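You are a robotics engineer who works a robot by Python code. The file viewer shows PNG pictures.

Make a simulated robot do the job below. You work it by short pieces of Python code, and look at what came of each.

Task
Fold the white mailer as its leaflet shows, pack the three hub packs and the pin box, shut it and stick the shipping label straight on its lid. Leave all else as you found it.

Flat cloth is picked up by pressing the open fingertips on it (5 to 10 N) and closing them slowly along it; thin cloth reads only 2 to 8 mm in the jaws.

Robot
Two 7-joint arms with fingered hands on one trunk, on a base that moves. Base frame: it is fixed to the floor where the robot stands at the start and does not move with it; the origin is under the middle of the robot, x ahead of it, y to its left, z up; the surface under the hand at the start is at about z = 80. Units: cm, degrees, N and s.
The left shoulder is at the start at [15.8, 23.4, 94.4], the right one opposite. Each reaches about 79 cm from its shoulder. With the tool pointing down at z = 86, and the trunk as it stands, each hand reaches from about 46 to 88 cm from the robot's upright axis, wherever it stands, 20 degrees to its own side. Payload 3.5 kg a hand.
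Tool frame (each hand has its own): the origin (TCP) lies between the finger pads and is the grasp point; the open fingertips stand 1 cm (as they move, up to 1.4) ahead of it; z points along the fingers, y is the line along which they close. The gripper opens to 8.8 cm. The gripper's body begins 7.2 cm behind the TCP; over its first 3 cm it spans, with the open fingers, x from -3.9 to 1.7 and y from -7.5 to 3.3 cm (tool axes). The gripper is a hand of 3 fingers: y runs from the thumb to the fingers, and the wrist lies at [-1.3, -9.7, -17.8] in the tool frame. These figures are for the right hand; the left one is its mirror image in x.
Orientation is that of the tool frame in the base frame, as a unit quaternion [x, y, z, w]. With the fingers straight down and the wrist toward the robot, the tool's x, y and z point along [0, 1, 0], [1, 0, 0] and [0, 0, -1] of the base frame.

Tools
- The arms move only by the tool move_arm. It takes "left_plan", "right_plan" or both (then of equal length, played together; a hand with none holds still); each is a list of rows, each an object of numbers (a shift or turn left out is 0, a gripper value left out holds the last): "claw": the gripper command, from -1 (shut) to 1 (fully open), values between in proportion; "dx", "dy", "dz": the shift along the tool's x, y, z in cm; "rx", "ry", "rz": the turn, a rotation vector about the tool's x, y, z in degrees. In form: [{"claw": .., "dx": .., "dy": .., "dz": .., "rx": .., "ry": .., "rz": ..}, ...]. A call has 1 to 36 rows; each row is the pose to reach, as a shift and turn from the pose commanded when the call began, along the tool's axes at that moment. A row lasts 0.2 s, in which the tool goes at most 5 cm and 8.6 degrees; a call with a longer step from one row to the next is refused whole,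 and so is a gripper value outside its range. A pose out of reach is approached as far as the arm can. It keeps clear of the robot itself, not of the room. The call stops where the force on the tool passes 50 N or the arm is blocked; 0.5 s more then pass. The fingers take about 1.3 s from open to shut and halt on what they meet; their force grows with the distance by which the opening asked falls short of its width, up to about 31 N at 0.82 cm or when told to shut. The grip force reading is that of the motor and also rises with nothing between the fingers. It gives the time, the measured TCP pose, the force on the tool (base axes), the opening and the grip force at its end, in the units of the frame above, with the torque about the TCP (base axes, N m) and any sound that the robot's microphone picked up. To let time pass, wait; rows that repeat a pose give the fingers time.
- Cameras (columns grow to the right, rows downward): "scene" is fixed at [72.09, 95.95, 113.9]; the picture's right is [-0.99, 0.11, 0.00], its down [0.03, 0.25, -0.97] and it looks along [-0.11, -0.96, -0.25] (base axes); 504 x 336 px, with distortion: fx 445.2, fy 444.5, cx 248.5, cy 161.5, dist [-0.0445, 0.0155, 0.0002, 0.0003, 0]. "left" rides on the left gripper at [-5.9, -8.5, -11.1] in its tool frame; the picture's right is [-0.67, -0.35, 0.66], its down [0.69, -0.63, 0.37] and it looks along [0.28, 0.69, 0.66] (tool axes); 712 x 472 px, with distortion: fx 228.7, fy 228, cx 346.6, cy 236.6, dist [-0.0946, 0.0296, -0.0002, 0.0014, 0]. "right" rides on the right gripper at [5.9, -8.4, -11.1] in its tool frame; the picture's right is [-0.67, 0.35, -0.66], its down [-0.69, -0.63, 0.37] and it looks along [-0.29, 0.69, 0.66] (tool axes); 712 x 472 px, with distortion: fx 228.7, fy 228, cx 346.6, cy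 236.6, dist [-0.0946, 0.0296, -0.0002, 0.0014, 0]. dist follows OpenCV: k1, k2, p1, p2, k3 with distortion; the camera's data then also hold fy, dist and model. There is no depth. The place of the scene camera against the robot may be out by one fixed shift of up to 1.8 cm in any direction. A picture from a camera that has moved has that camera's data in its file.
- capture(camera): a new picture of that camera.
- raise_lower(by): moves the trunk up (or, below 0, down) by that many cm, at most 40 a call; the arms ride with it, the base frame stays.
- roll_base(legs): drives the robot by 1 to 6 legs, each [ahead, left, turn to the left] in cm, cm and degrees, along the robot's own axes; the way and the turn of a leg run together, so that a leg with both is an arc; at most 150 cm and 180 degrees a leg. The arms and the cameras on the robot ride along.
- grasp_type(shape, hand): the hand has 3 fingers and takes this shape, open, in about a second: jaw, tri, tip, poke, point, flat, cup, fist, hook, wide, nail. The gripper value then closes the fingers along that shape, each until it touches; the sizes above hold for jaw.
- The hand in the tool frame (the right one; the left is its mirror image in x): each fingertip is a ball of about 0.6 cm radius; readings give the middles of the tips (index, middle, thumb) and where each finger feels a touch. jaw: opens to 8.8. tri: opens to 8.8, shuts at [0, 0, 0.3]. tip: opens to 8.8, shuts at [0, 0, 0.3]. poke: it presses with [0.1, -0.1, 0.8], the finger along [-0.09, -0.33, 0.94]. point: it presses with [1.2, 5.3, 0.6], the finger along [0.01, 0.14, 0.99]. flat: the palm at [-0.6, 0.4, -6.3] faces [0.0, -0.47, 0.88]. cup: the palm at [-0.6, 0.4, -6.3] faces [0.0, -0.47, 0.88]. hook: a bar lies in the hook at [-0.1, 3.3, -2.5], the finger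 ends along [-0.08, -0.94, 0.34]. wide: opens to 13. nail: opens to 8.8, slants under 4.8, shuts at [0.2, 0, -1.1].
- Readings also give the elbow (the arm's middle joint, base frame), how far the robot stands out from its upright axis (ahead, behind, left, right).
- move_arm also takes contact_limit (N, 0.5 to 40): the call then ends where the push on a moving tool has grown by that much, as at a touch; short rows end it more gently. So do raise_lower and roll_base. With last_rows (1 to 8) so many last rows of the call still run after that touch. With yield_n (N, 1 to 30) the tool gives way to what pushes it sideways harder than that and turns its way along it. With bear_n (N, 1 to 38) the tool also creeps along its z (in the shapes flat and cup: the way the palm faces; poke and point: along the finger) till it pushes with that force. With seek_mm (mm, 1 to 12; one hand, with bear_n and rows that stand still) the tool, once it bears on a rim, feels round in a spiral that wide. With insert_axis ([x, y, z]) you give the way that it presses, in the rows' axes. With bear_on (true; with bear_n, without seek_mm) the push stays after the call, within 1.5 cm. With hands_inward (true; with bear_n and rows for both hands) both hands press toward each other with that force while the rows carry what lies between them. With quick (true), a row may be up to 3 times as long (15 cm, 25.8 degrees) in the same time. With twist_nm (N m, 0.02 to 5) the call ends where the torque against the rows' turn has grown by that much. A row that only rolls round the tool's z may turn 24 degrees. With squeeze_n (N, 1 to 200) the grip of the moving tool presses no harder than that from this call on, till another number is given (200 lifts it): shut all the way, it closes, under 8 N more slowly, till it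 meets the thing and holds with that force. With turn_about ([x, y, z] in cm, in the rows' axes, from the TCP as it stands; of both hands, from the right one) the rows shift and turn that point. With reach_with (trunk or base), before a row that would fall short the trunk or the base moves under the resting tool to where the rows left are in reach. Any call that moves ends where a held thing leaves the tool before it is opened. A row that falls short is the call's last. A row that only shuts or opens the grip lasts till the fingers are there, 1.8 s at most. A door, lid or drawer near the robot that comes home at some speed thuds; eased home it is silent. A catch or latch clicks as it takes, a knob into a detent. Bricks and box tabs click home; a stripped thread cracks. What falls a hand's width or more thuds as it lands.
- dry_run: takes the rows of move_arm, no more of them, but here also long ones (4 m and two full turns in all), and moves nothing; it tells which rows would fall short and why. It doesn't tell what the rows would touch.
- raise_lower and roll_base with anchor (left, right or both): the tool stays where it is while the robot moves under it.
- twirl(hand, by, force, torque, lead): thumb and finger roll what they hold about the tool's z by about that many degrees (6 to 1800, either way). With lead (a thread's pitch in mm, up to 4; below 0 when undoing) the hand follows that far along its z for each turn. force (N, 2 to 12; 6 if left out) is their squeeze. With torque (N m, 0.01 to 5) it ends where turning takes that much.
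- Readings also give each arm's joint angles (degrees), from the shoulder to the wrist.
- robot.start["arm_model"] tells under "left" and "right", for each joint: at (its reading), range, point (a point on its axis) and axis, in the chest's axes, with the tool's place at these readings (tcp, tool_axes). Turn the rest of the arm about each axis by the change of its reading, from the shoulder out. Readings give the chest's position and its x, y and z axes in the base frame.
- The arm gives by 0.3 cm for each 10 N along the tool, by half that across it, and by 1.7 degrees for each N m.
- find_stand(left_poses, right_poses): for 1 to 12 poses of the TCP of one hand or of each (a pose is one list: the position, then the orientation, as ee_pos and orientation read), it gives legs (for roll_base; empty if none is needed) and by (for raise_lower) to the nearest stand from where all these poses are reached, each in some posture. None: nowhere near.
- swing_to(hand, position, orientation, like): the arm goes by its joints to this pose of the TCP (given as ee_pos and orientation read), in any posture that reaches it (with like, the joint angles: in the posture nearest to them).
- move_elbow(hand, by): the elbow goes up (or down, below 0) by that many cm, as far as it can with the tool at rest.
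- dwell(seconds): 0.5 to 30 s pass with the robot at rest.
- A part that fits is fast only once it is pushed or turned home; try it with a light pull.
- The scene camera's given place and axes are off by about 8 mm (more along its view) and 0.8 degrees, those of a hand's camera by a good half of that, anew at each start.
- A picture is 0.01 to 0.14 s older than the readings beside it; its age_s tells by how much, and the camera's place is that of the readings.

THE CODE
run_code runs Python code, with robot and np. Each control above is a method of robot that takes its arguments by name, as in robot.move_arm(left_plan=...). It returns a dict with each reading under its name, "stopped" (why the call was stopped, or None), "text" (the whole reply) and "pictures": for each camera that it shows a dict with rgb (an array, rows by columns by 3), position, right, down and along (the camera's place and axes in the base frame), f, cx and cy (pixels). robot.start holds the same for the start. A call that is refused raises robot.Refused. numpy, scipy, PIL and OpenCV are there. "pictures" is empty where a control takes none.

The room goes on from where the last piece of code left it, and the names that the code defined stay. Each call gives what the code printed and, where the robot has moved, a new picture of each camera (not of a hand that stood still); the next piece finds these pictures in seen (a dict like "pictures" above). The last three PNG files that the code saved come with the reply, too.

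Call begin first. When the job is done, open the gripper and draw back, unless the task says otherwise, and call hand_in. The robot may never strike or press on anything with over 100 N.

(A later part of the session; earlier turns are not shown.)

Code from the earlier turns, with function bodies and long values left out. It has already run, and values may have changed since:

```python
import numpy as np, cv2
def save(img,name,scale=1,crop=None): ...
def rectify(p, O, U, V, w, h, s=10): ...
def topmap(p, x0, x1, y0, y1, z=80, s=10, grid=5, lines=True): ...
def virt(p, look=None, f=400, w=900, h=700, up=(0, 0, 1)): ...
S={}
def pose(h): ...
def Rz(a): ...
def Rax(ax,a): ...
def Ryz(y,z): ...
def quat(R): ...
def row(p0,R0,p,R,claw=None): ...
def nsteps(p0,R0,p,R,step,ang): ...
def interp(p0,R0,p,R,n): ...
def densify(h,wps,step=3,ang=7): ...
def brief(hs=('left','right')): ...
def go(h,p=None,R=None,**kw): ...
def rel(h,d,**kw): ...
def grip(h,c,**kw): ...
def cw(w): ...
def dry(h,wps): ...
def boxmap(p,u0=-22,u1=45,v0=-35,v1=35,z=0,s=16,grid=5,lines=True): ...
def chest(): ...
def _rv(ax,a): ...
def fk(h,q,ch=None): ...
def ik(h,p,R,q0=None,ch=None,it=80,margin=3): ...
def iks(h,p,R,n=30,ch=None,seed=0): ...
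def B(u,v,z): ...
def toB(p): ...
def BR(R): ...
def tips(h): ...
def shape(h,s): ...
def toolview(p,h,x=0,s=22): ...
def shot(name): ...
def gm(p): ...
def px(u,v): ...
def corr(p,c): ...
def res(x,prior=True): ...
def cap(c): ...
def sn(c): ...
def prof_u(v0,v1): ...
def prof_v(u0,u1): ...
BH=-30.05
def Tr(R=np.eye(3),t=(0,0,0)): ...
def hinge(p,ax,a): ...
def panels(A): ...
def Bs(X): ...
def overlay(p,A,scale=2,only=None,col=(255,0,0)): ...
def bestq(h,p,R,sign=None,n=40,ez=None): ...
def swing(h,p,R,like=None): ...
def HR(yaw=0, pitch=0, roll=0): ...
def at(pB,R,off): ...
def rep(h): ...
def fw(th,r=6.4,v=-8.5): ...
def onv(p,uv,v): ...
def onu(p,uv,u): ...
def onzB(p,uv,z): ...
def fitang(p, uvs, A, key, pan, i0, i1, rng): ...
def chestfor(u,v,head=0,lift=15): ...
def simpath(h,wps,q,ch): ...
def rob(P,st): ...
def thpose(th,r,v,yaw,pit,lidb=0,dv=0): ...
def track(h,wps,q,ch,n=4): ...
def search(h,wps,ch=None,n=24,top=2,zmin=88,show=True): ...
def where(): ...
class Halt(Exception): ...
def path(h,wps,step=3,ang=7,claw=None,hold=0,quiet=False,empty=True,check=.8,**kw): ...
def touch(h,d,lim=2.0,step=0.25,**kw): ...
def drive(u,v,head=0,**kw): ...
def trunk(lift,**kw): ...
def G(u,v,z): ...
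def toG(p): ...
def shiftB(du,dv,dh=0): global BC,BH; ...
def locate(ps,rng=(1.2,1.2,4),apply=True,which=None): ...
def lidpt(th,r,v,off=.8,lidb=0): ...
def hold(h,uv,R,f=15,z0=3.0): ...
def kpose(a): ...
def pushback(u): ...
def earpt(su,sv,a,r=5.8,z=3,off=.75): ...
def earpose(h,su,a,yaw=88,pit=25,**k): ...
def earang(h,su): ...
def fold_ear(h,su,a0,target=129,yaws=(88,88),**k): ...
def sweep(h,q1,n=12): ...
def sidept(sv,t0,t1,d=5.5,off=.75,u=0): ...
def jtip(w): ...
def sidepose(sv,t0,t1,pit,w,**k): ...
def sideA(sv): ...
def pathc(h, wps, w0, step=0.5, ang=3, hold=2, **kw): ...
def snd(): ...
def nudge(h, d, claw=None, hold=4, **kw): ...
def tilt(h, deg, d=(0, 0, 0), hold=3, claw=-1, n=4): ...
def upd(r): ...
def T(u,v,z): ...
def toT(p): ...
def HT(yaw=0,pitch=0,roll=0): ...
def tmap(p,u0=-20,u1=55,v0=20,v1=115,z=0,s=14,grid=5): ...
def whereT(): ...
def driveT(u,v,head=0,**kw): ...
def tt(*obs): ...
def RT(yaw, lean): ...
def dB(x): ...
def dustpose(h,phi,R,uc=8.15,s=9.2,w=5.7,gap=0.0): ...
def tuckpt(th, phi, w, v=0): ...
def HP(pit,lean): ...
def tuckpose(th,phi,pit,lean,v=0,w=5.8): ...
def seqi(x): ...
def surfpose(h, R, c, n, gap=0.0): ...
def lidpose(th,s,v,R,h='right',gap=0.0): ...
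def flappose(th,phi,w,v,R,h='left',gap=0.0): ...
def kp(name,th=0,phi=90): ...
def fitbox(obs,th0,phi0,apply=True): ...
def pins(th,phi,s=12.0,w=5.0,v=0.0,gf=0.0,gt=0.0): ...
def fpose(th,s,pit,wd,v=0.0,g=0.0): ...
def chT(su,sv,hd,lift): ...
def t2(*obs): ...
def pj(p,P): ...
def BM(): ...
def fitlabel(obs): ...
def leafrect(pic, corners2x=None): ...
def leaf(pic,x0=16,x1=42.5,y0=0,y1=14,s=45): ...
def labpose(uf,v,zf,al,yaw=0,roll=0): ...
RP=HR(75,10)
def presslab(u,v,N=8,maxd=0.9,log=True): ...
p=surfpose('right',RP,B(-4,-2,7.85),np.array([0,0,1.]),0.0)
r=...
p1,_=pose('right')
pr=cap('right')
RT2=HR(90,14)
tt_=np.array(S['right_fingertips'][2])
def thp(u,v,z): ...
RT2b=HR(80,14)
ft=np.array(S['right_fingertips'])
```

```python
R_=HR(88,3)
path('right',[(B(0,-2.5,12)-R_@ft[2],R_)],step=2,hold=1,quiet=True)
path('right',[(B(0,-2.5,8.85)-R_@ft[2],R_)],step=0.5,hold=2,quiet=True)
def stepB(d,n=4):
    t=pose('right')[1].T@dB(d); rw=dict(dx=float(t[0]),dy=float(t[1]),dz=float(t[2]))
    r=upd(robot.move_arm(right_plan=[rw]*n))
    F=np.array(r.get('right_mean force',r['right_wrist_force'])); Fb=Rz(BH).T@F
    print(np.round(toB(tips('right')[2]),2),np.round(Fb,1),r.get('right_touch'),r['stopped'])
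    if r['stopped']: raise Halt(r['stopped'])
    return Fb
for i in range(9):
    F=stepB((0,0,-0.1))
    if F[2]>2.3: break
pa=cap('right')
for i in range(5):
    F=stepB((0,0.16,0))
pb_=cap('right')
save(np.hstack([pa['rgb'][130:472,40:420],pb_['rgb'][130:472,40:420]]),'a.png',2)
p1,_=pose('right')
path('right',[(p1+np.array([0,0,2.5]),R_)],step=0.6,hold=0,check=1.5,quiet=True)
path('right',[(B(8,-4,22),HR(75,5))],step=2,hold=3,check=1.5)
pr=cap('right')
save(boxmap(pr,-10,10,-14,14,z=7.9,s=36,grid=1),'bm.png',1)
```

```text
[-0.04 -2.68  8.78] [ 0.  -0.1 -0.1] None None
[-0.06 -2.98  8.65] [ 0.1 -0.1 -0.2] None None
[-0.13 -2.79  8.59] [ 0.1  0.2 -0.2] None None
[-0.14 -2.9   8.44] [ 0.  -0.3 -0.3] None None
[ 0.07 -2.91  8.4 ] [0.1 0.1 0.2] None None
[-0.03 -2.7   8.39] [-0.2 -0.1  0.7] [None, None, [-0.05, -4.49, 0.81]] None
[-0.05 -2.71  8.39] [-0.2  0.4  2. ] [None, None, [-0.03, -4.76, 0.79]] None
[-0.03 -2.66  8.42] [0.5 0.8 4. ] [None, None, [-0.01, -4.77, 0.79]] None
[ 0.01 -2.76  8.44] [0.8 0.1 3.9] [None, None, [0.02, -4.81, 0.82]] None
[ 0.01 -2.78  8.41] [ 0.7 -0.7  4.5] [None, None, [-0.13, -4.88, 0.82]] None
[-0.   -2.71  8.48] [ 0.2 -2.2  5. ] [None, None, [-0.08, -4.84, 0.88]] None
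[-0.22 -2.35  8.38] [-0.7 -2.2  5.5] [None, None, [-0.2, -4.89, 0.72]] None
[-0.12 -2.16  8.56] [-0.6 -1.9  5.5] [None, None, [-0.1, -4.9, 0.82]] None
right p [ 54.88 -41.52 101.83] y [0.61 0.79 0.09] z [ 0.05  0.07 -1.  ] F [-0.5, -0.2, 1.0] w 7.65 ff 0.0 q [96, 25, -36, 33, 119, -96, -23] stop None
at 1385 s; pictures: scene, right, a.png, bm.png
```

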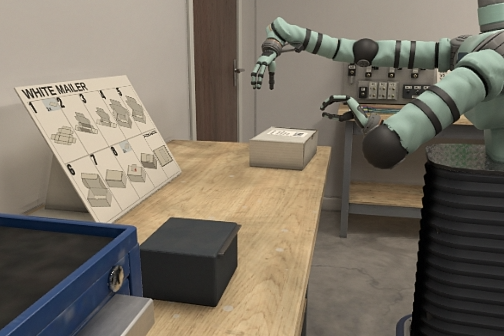

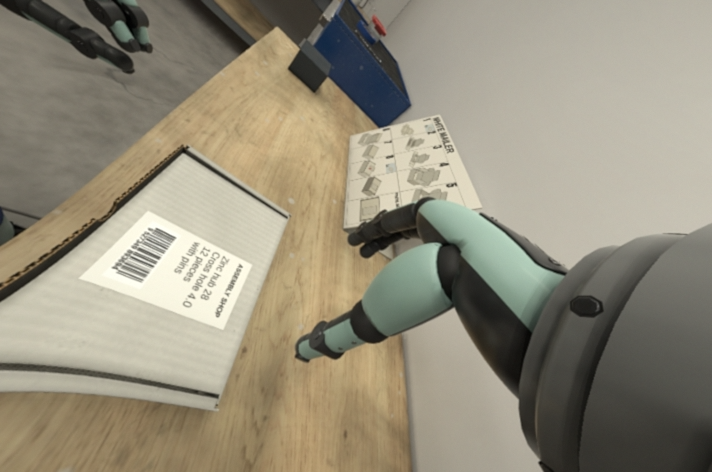

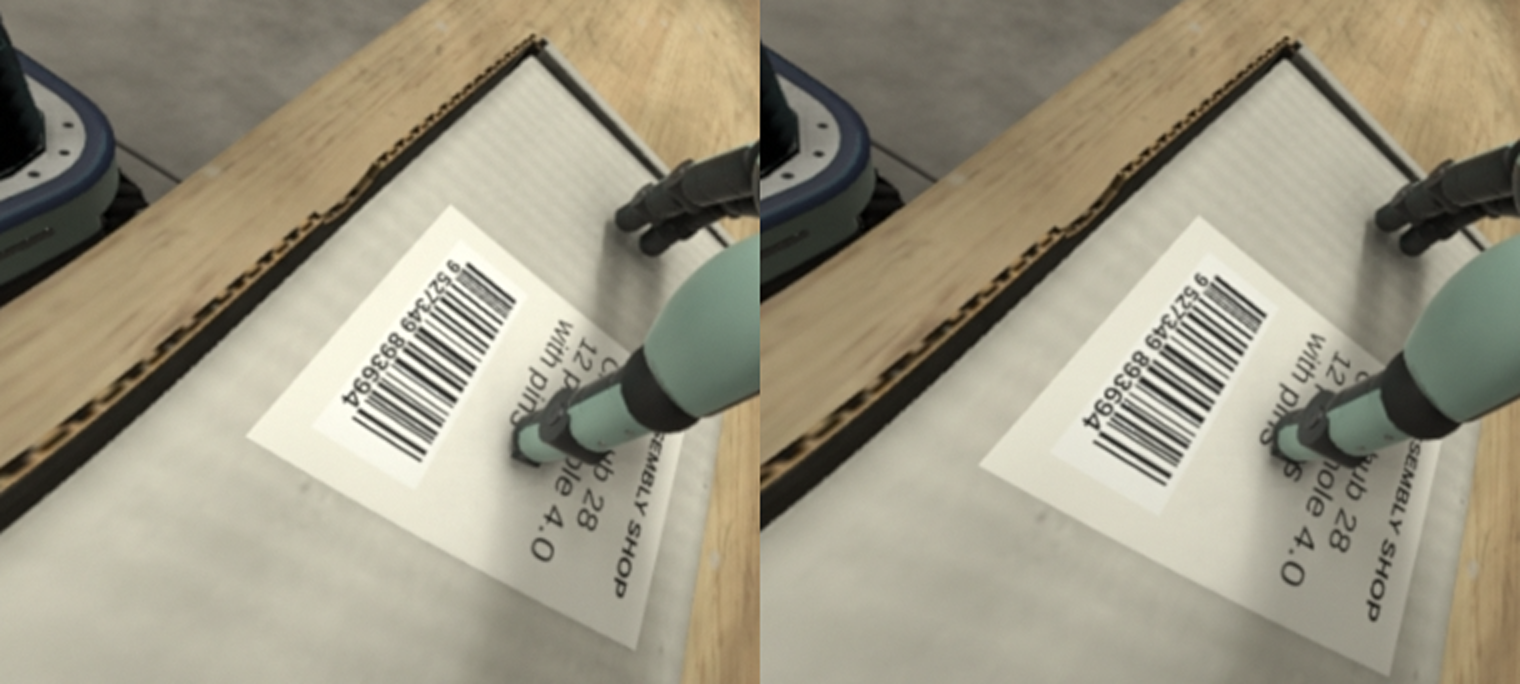

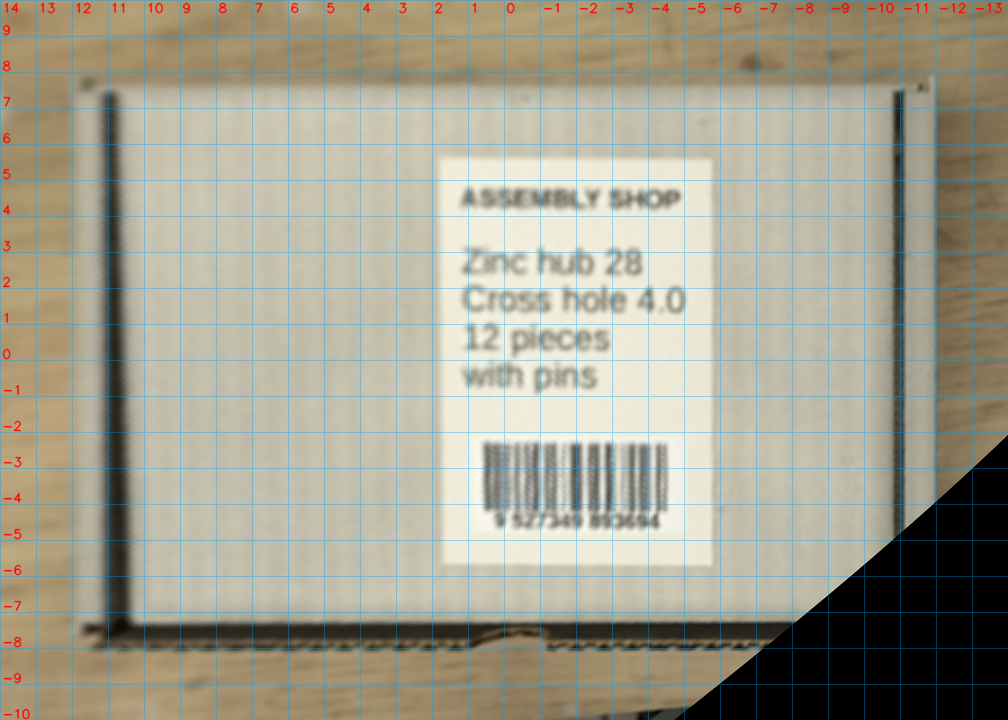

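```python
grip('right',1.0)
ft=np.array(S['right_fingertips']); print(ft)
fm=(ft[0]+ft[1])/2
for yaw,pit in ((0,25),(15,25),(30,25),(20,30)):
    R_=HR(yaw,pit); c=B(-3.8,-2,8.4)-R_@fm
    print(yaw,pit,np.round(toB(c+R_@ft[2]),1),dry('right',[(c+np.array([0,0,12]),R_),(c,R_)]))
print([np.round(toB(t),1) for t in tips('left')])
```

```text
right p [ 54.86 -41.47 101.87] y [0.61 0.79 0.09] z [ 0.05  0.07 -1.  ] F [-0.6, 0.0, 0.4] w 8.69 ff 0.0 q [96, 25, -36, 33, 119, -96, -23] stop None
[[ 0.49  4.82  0.28]
 [-0.88  4.97  0.31]
 [-0.03 -5.09  0.14]]
0 25 [-12.9  -1.8   4.3] every row is in reach
right fingertips at the last pose, as now bent (base frame): [[45.3, -34.0, 88.5], [44.9, -35.4, 88.6], [36.8, -30.9, 84.4]]
15 25 [-12.6  -4.2   4.3] every row is in reach
right fingertips at the last pose, as now bent (base frame): [[45.1, -34.0, 88.5], [45.1, -35.4, 88.6], [36.1, -33.2, 84.4]]
30 25 [-11.8  -6.4   4.3] every row is in reach
right fingertips at the last pose, as now bent (base frame): [[44.9, -34.0, 88.5], [45.2, -35.4, 88.6], [36.0, -35.6, 84.5]]
20 30 [-12.1  -4.8   3.5] every row is in reach
right fingertips at the last pose, as now bent (base frame): [[45.0, -34.0, 88.5], [45.1, -35.4, 88.6], [36.4, -34.0, 83.7]]
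[array([-12.2,   7.7,  17.6]), array([-12.2,   9.1,  17.4]), array([-12.7,   8. ,  15.6])]
at 1386 s; pictures: scene, right
```

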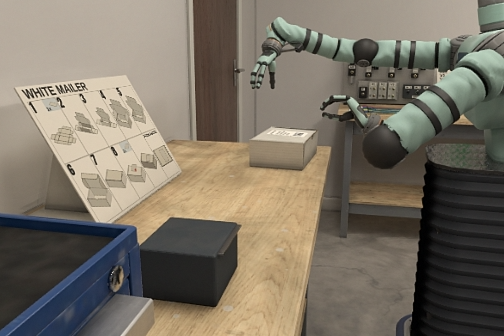

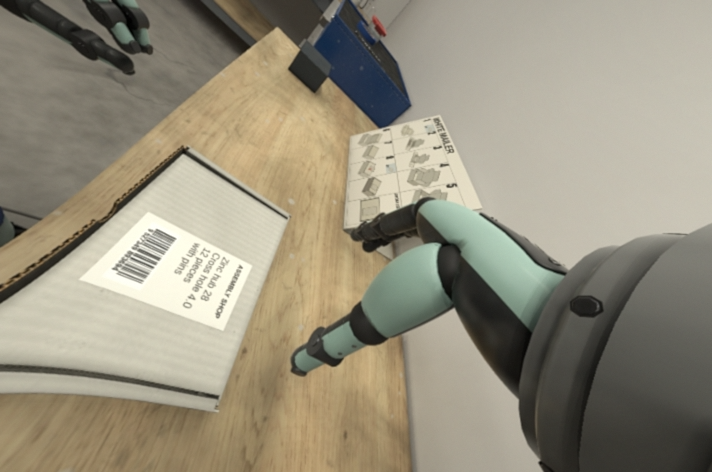

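```python
pL,RL=pose('left')
wl=[(pL+dB((1,10,3)),RL),(pL+dB((2,20,6)),Rz(10)@RL)]
print(dry('left',wl))
```

```text
every row is in reach
left fingertips at the last pose, as now bent (base frame): [[50.8, -5.0, 103.8], [51.0, -3.6, 103.5], [50.4, -4.6, 101.8]]
at 1386 s; pictures: scene
```

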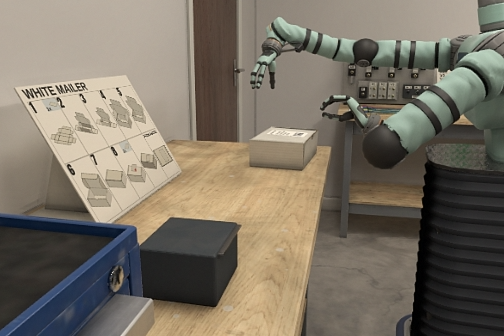

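```python
path('left',wl,step=2,hold=1,check=1.5)
grip('left',1.0)
R_=HR(15,25); c=B(-3.6,-2,8.4)-R_@fm
path('right',[(c+np.array([0,0,12]),R_)],step=2,hold=1)
path('right',[(c+np.array([0,0,0.8]),R_)],step=0.5,hold=2,contact_limit=3,check=0)
print([np.round(toB(t),1) for t in tips('right')])
ps=cap('scene'); save(ps['rgb'][90:180,235:365],'s.png',8)
```

```text
left p [ 50.36  -4.43 102.72] y [0.2  0.05 0.98] z [ 0.96 -0.21 -0.18] F [-0.3, 0.2, 0.0] w 0.88 ff 0.1 q [51, 75, -71, 139, -14, -123, 149] stop None
left p [ 50.4   -4.46 102.77] y [0.2  0.05 0.98] z [ 0.96 -0.21 -0.18] F [0.2, 0.1, 0.2] w 8.7 ff 0.1 q [51, 75, -71, 139, -14, -123, 149] stop None
right p [ 40.57 -34.1   98.57] y [ 0.9  -0.13  0.43] z [ 0.42 -0.06 -0.91] F [0.3, -0.2, 0.5] w 8.69 ff 0.2 q [68, 43, -48, 128, 54, -107, 100] stop None
right p [ 40.65 -34.09  87.53] y [ 0.9  -0.12  0.42] z [ 0.42 -0.06 -0.91] F [-0.4, -0.5, -0.4] w 8.69 ff 0.0 q [57, 42, -58, 122, 31, -90, 97] stop None
[array([-3.8, -1.3,  9.3]), array([-3.3, -2.6,  9.3]), array([-12.4,  -4.2,   5.3])]
at 1399 s; pictures: scene, right, left, s.png
```

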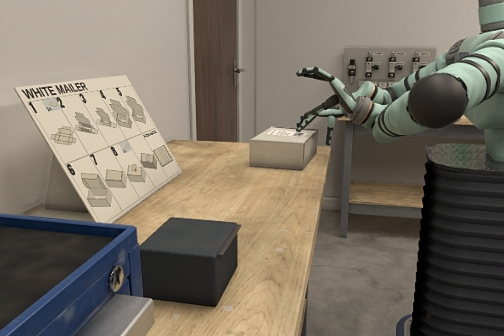

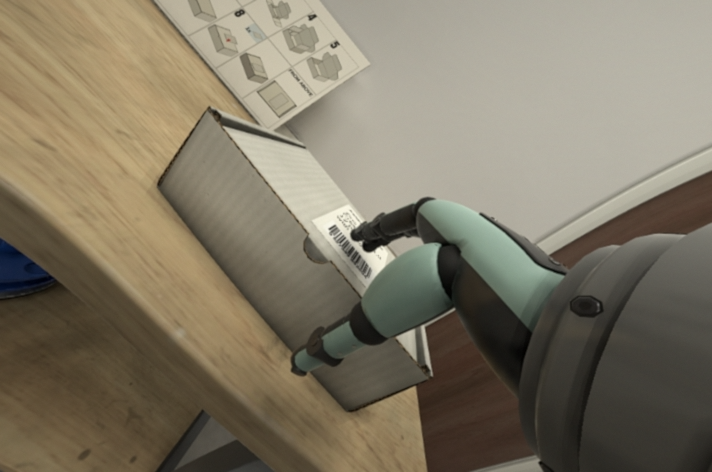

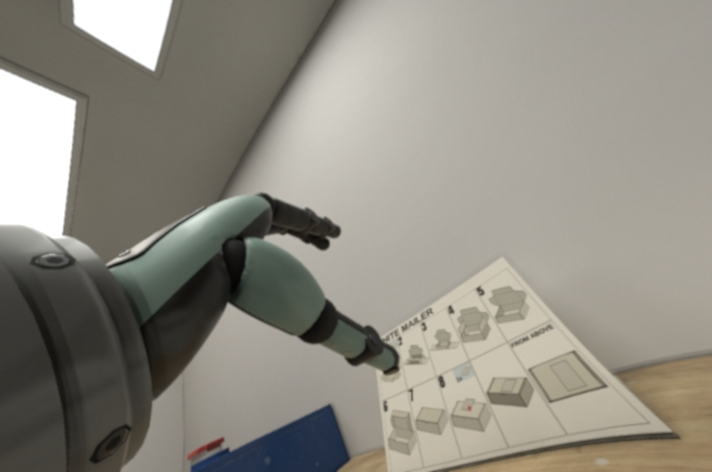

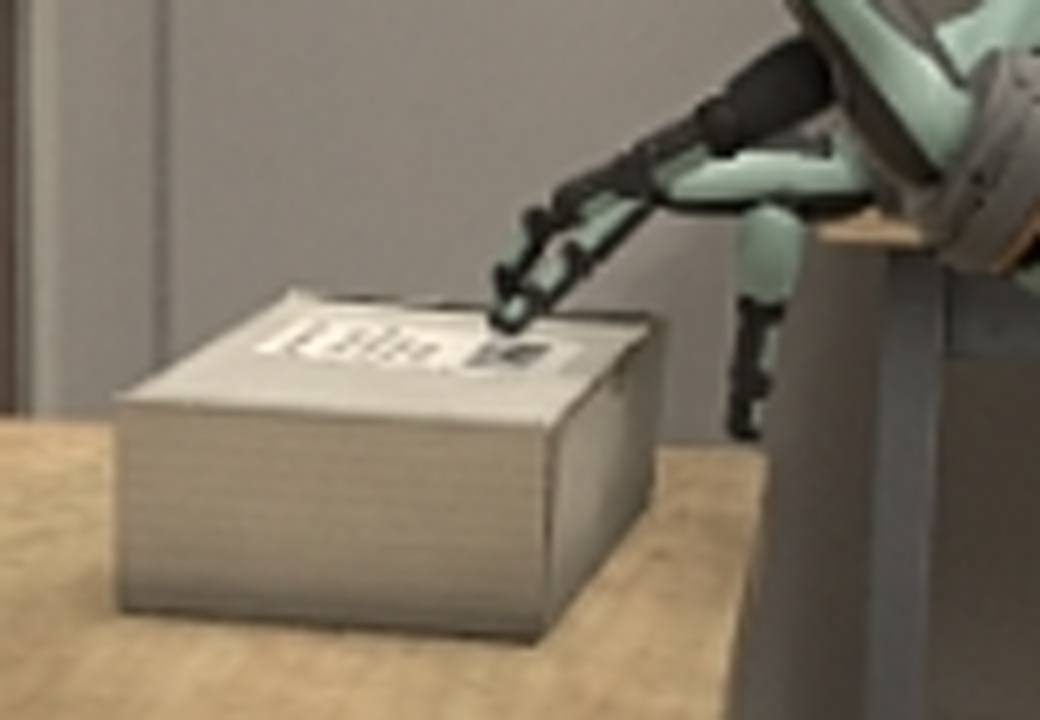

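```python
def stepB(d,n=4):
    t=pose('right')[1].T@dB(d); rw=dict(dx=float(t[0]),dy=float(t[1]),dz=float(t[2]))
    r=upd(robot.move_arm(right_plan=[rw]*n))
    F=np.array(r.get('right_mean force',r['right_wrist_force'])); Fb=Rz(BH).T@F
    print(np.round(toB(tips('right')[0]),2),np.round(Fb,1),r.get('right_touch'),r['stopped'])
    if r['stopped']: raise Halt(r['stopped'])
    return Fb
stepB((0,0,-0.4))
for i in range(9):
    F=stepB((0,0,-0.12))
    if F[2]>2.0: break
pa=cap('right')
for i in range(5):
    F=stepB((-0.16,0,0))
pb_=cap('right')
save(np.hstack([pa['rgb'][90:420,140:450],pb_['rgb'][90:420,140:450]]),'a.png',2)
p1,_=pose('right')
path('right',[(p1+np.array([0,0,2.5]),R_)],step=0.6,hold=0,check=1.5,quiet=True)
path('right',[(p1+np.array([0,0,13]),R_),(B(8,-4,22),HR(75,5))],step=2,hold=3,check=1.5)
pr=cap('right')
save(boxmap(pr,-10,10,-14,14,z=7.9,s=36,grid=1),'bm.png',1)
```

```text
[-3.72 -1.22  8.85] [0.  0.2 0.1] None None
[-3.76 -1.28  8.72] [ 0.2  0.1 -0. ] None None
[-3.88 -1.2   8.65] [-0.5  0.1  0.3] None None
[-3.85 -1.24  8.54] [ 0.2 -0.3  0.4] None None
[-3.83 -1.4   8.28] [ 0.2 -0.1  0.2] None None
[-3.75 -1.17  8.28] [-0.3 -0.5  1.6] [[0.54, 4.55, 0.77], [-0.93, 4.86, 0.83], None] None
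[-3.68 -1.2   8.22] [-0.9 -0.2  2.7] [None, [-0.98, 5.22, 0.91], None] None
[-3.82 -1.21  8.36] [ 0.9 -0.1  1.9] [None, [-1.02, 5.1, 0.88], None] None
[-4.01 -1.28  8.41] [1.3 0.4 2.6] [None, [-1.02, 5.07, 0.87], None] None
[-4.12 -1.25  8.32] [ 1.2 -0.   2.4] [None, [-0.92, 5.09, 0.98], None] None
[-4.34 -1.37  8.3 ] [1.3 0.5 2.8] [None, [-1.0, 5.12, 0.9], None] None
[-4.58 -1.24  8.48] [0.2 0.  3.4] [None, [-0.99, 5.12, 1.05], None] None
right p [ 54.8  -41.52 101.8 ] y [0.62 0.78 0.09] z [ 0.05  0.07 -1.  ] F [0.7, -0.4, 0.5] w 8.51 ff 0.1 q [96, 26, -38, 34, 121, -95, -23] stop None
at 1417 s; pictures: scene, right, a.png, bm.png
```

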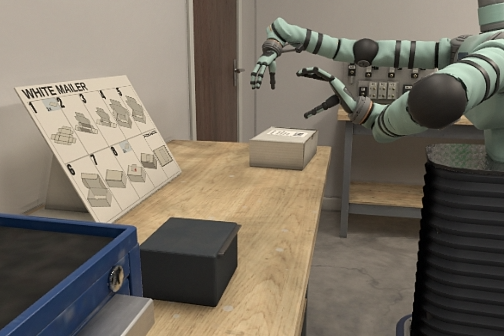

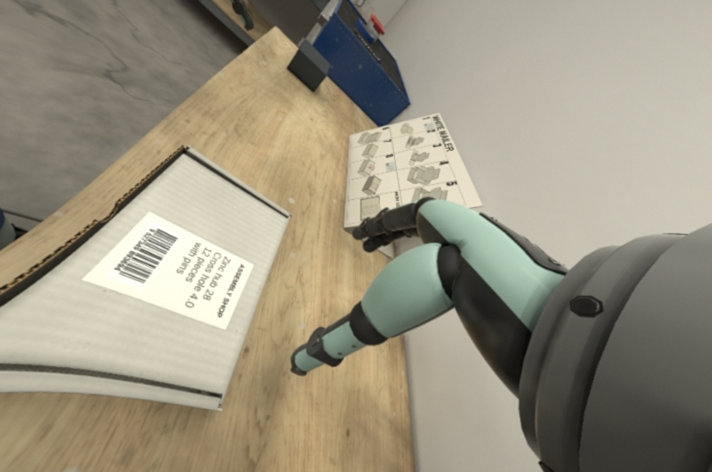

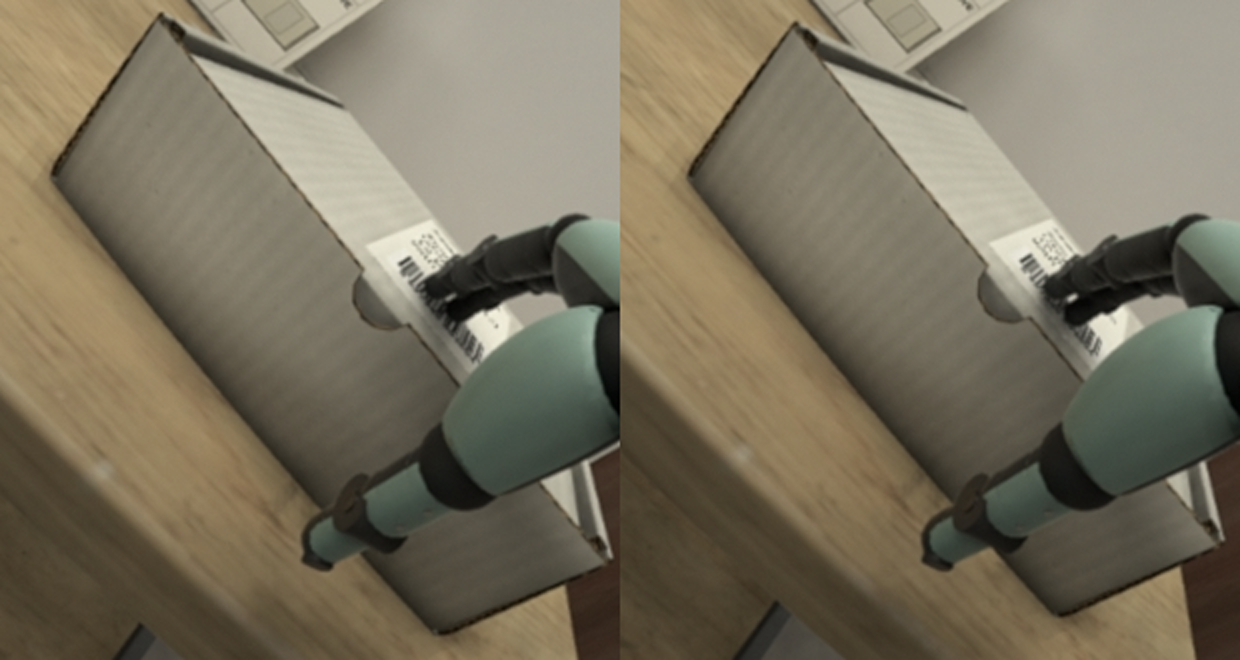

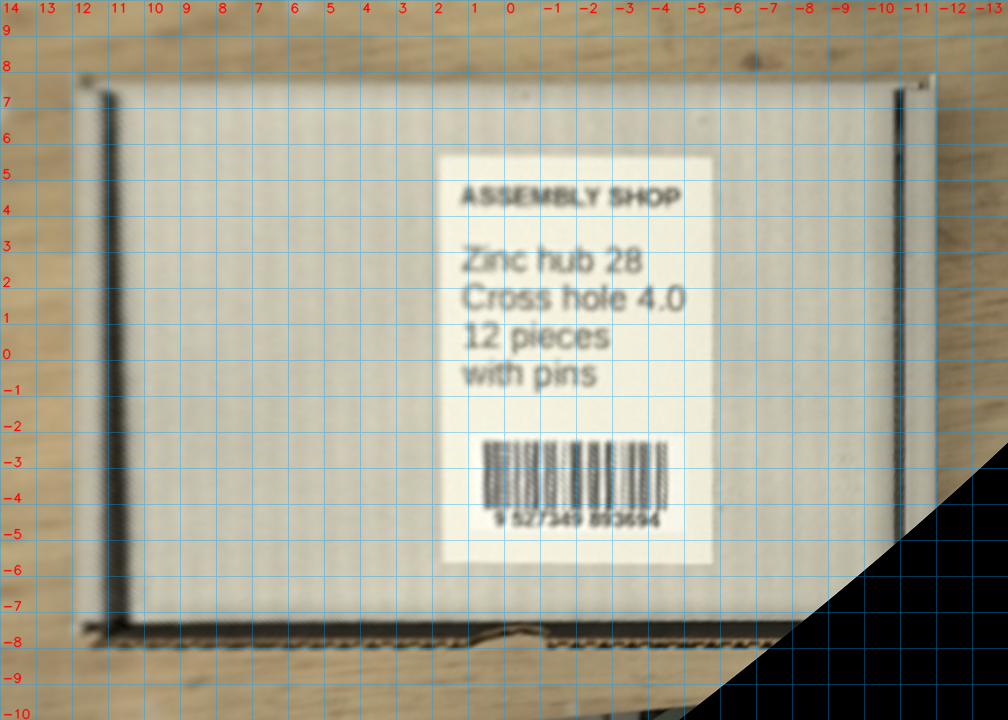

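```python
wr=[(B(0,-8,28),HR(55,15)),(B(-10,-16,30),HR(30,25))]
print(dry('right',wr))
path('right',wr,step=2,hold=2,check=1.5)
r=upd(robot.dwell(seconds=10)); print(snd(),r['left_width'],r['right_width'],r.get('stops so far'))
pr=cap('right'); save(pr['rgb'],'r.png',2)
save(boxmap(pr,-10,10,-14,14,z=7.9,s=36,grid=1),'bm.png',1)
ps=cap('scene'); save(ps['rgb'][90:180,235:365],'s.png',8)
```

```text
every row is in reach
right fingertips at the last pose, as now bent (base frame): [[38.3, -44.2, 112.0], [38.6, -45.7, 111.9], [29.3, -45.8, 107.9]]
right p [ 33.75 -45.24 110.02] y [0.9  0.11 0.42] z [ 0.41  0.05 -0.91] F [-0.2, 0.1, 0.5] w 8.51 ff 0.1 q [66, 82, -27, 130, 87, -67, 60] stop None
[] 8.7 8.51 1, the hardest at 57 N
at 1431 s; pictures: scene, right, r.png, bm.png, s.png
```

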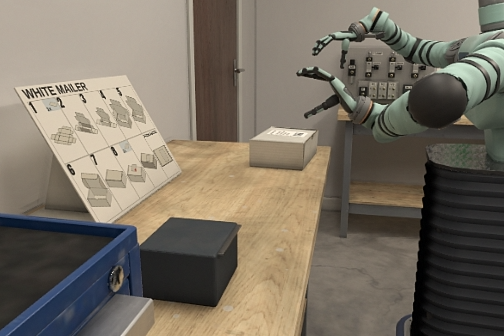

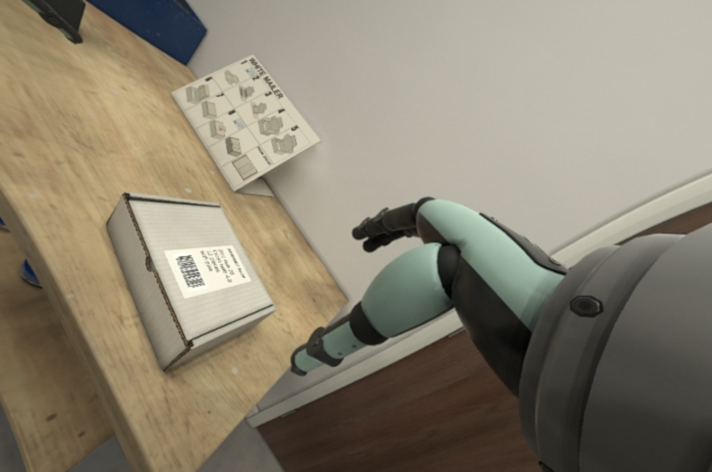

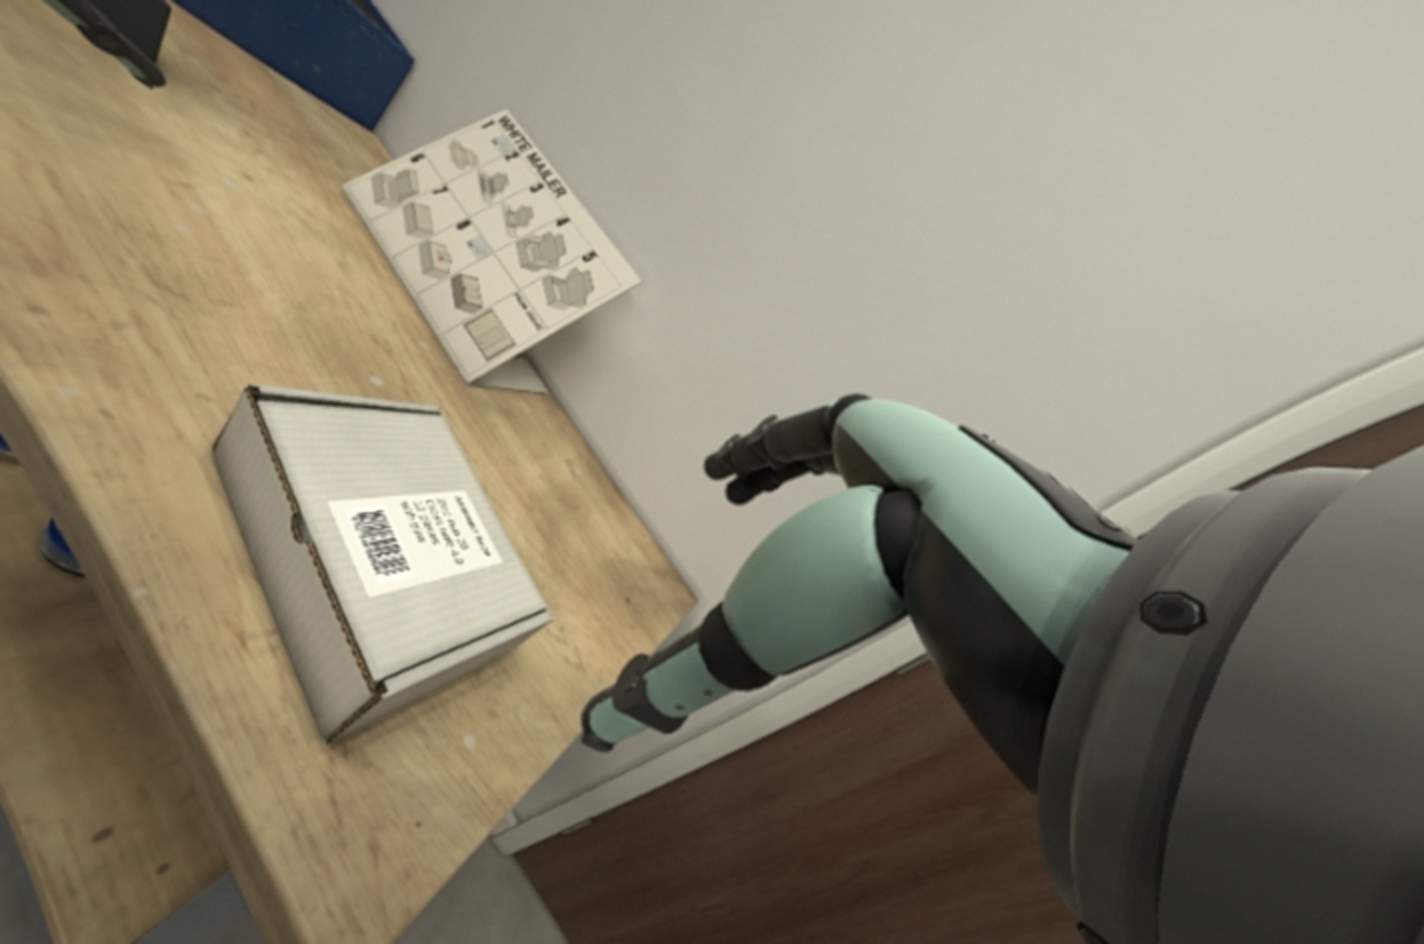

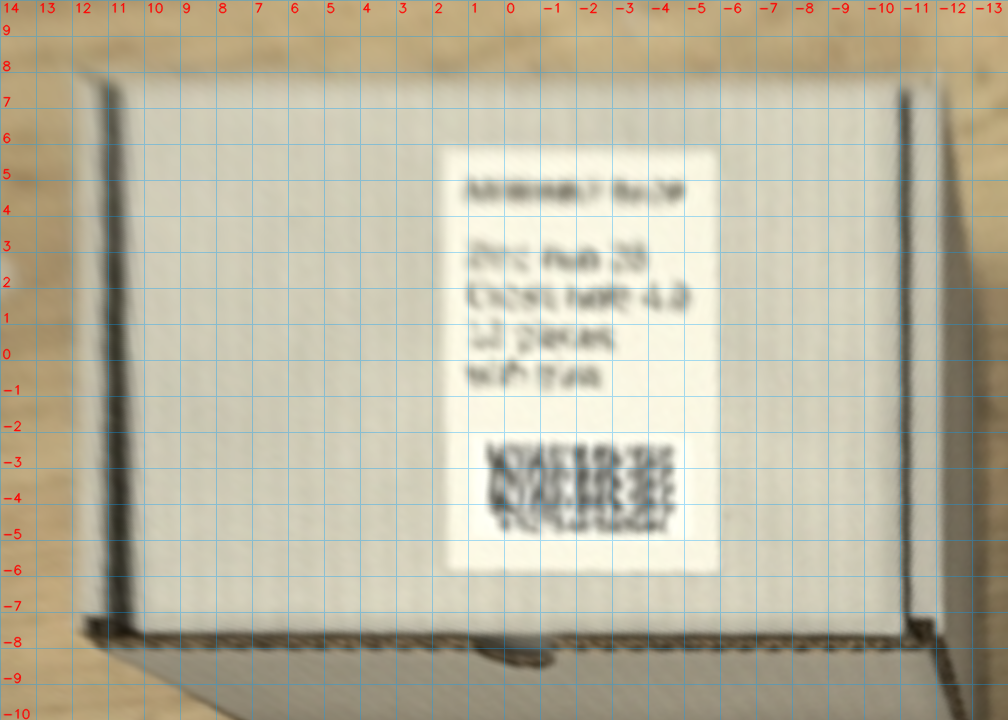

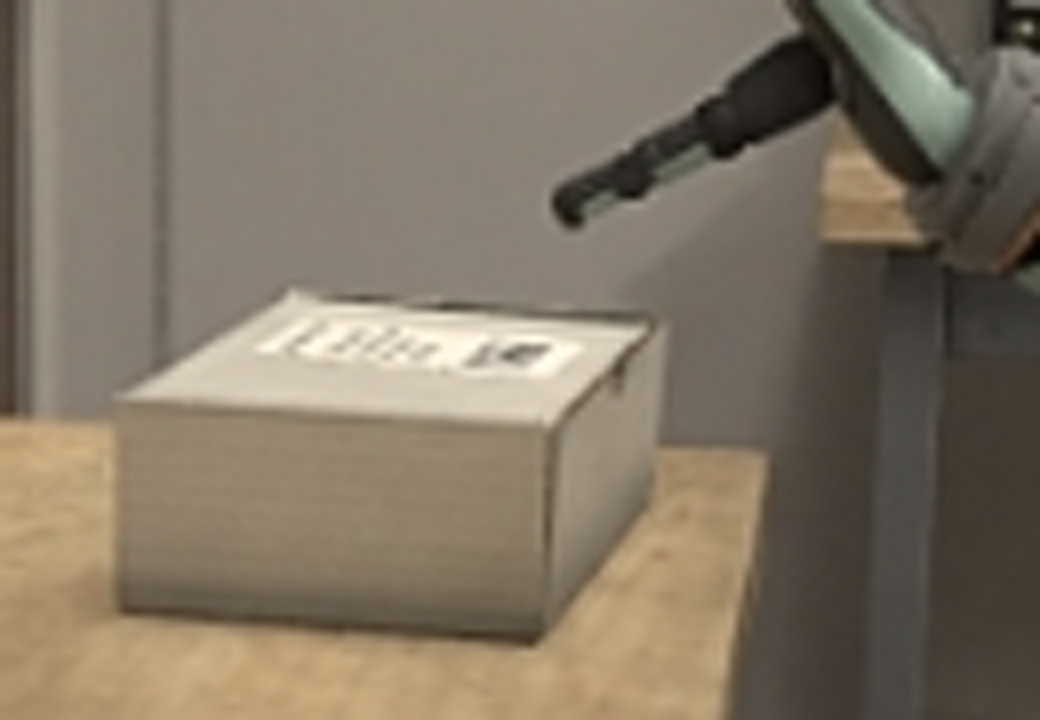

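Request:
hand_in()

```text
Handed in.
```

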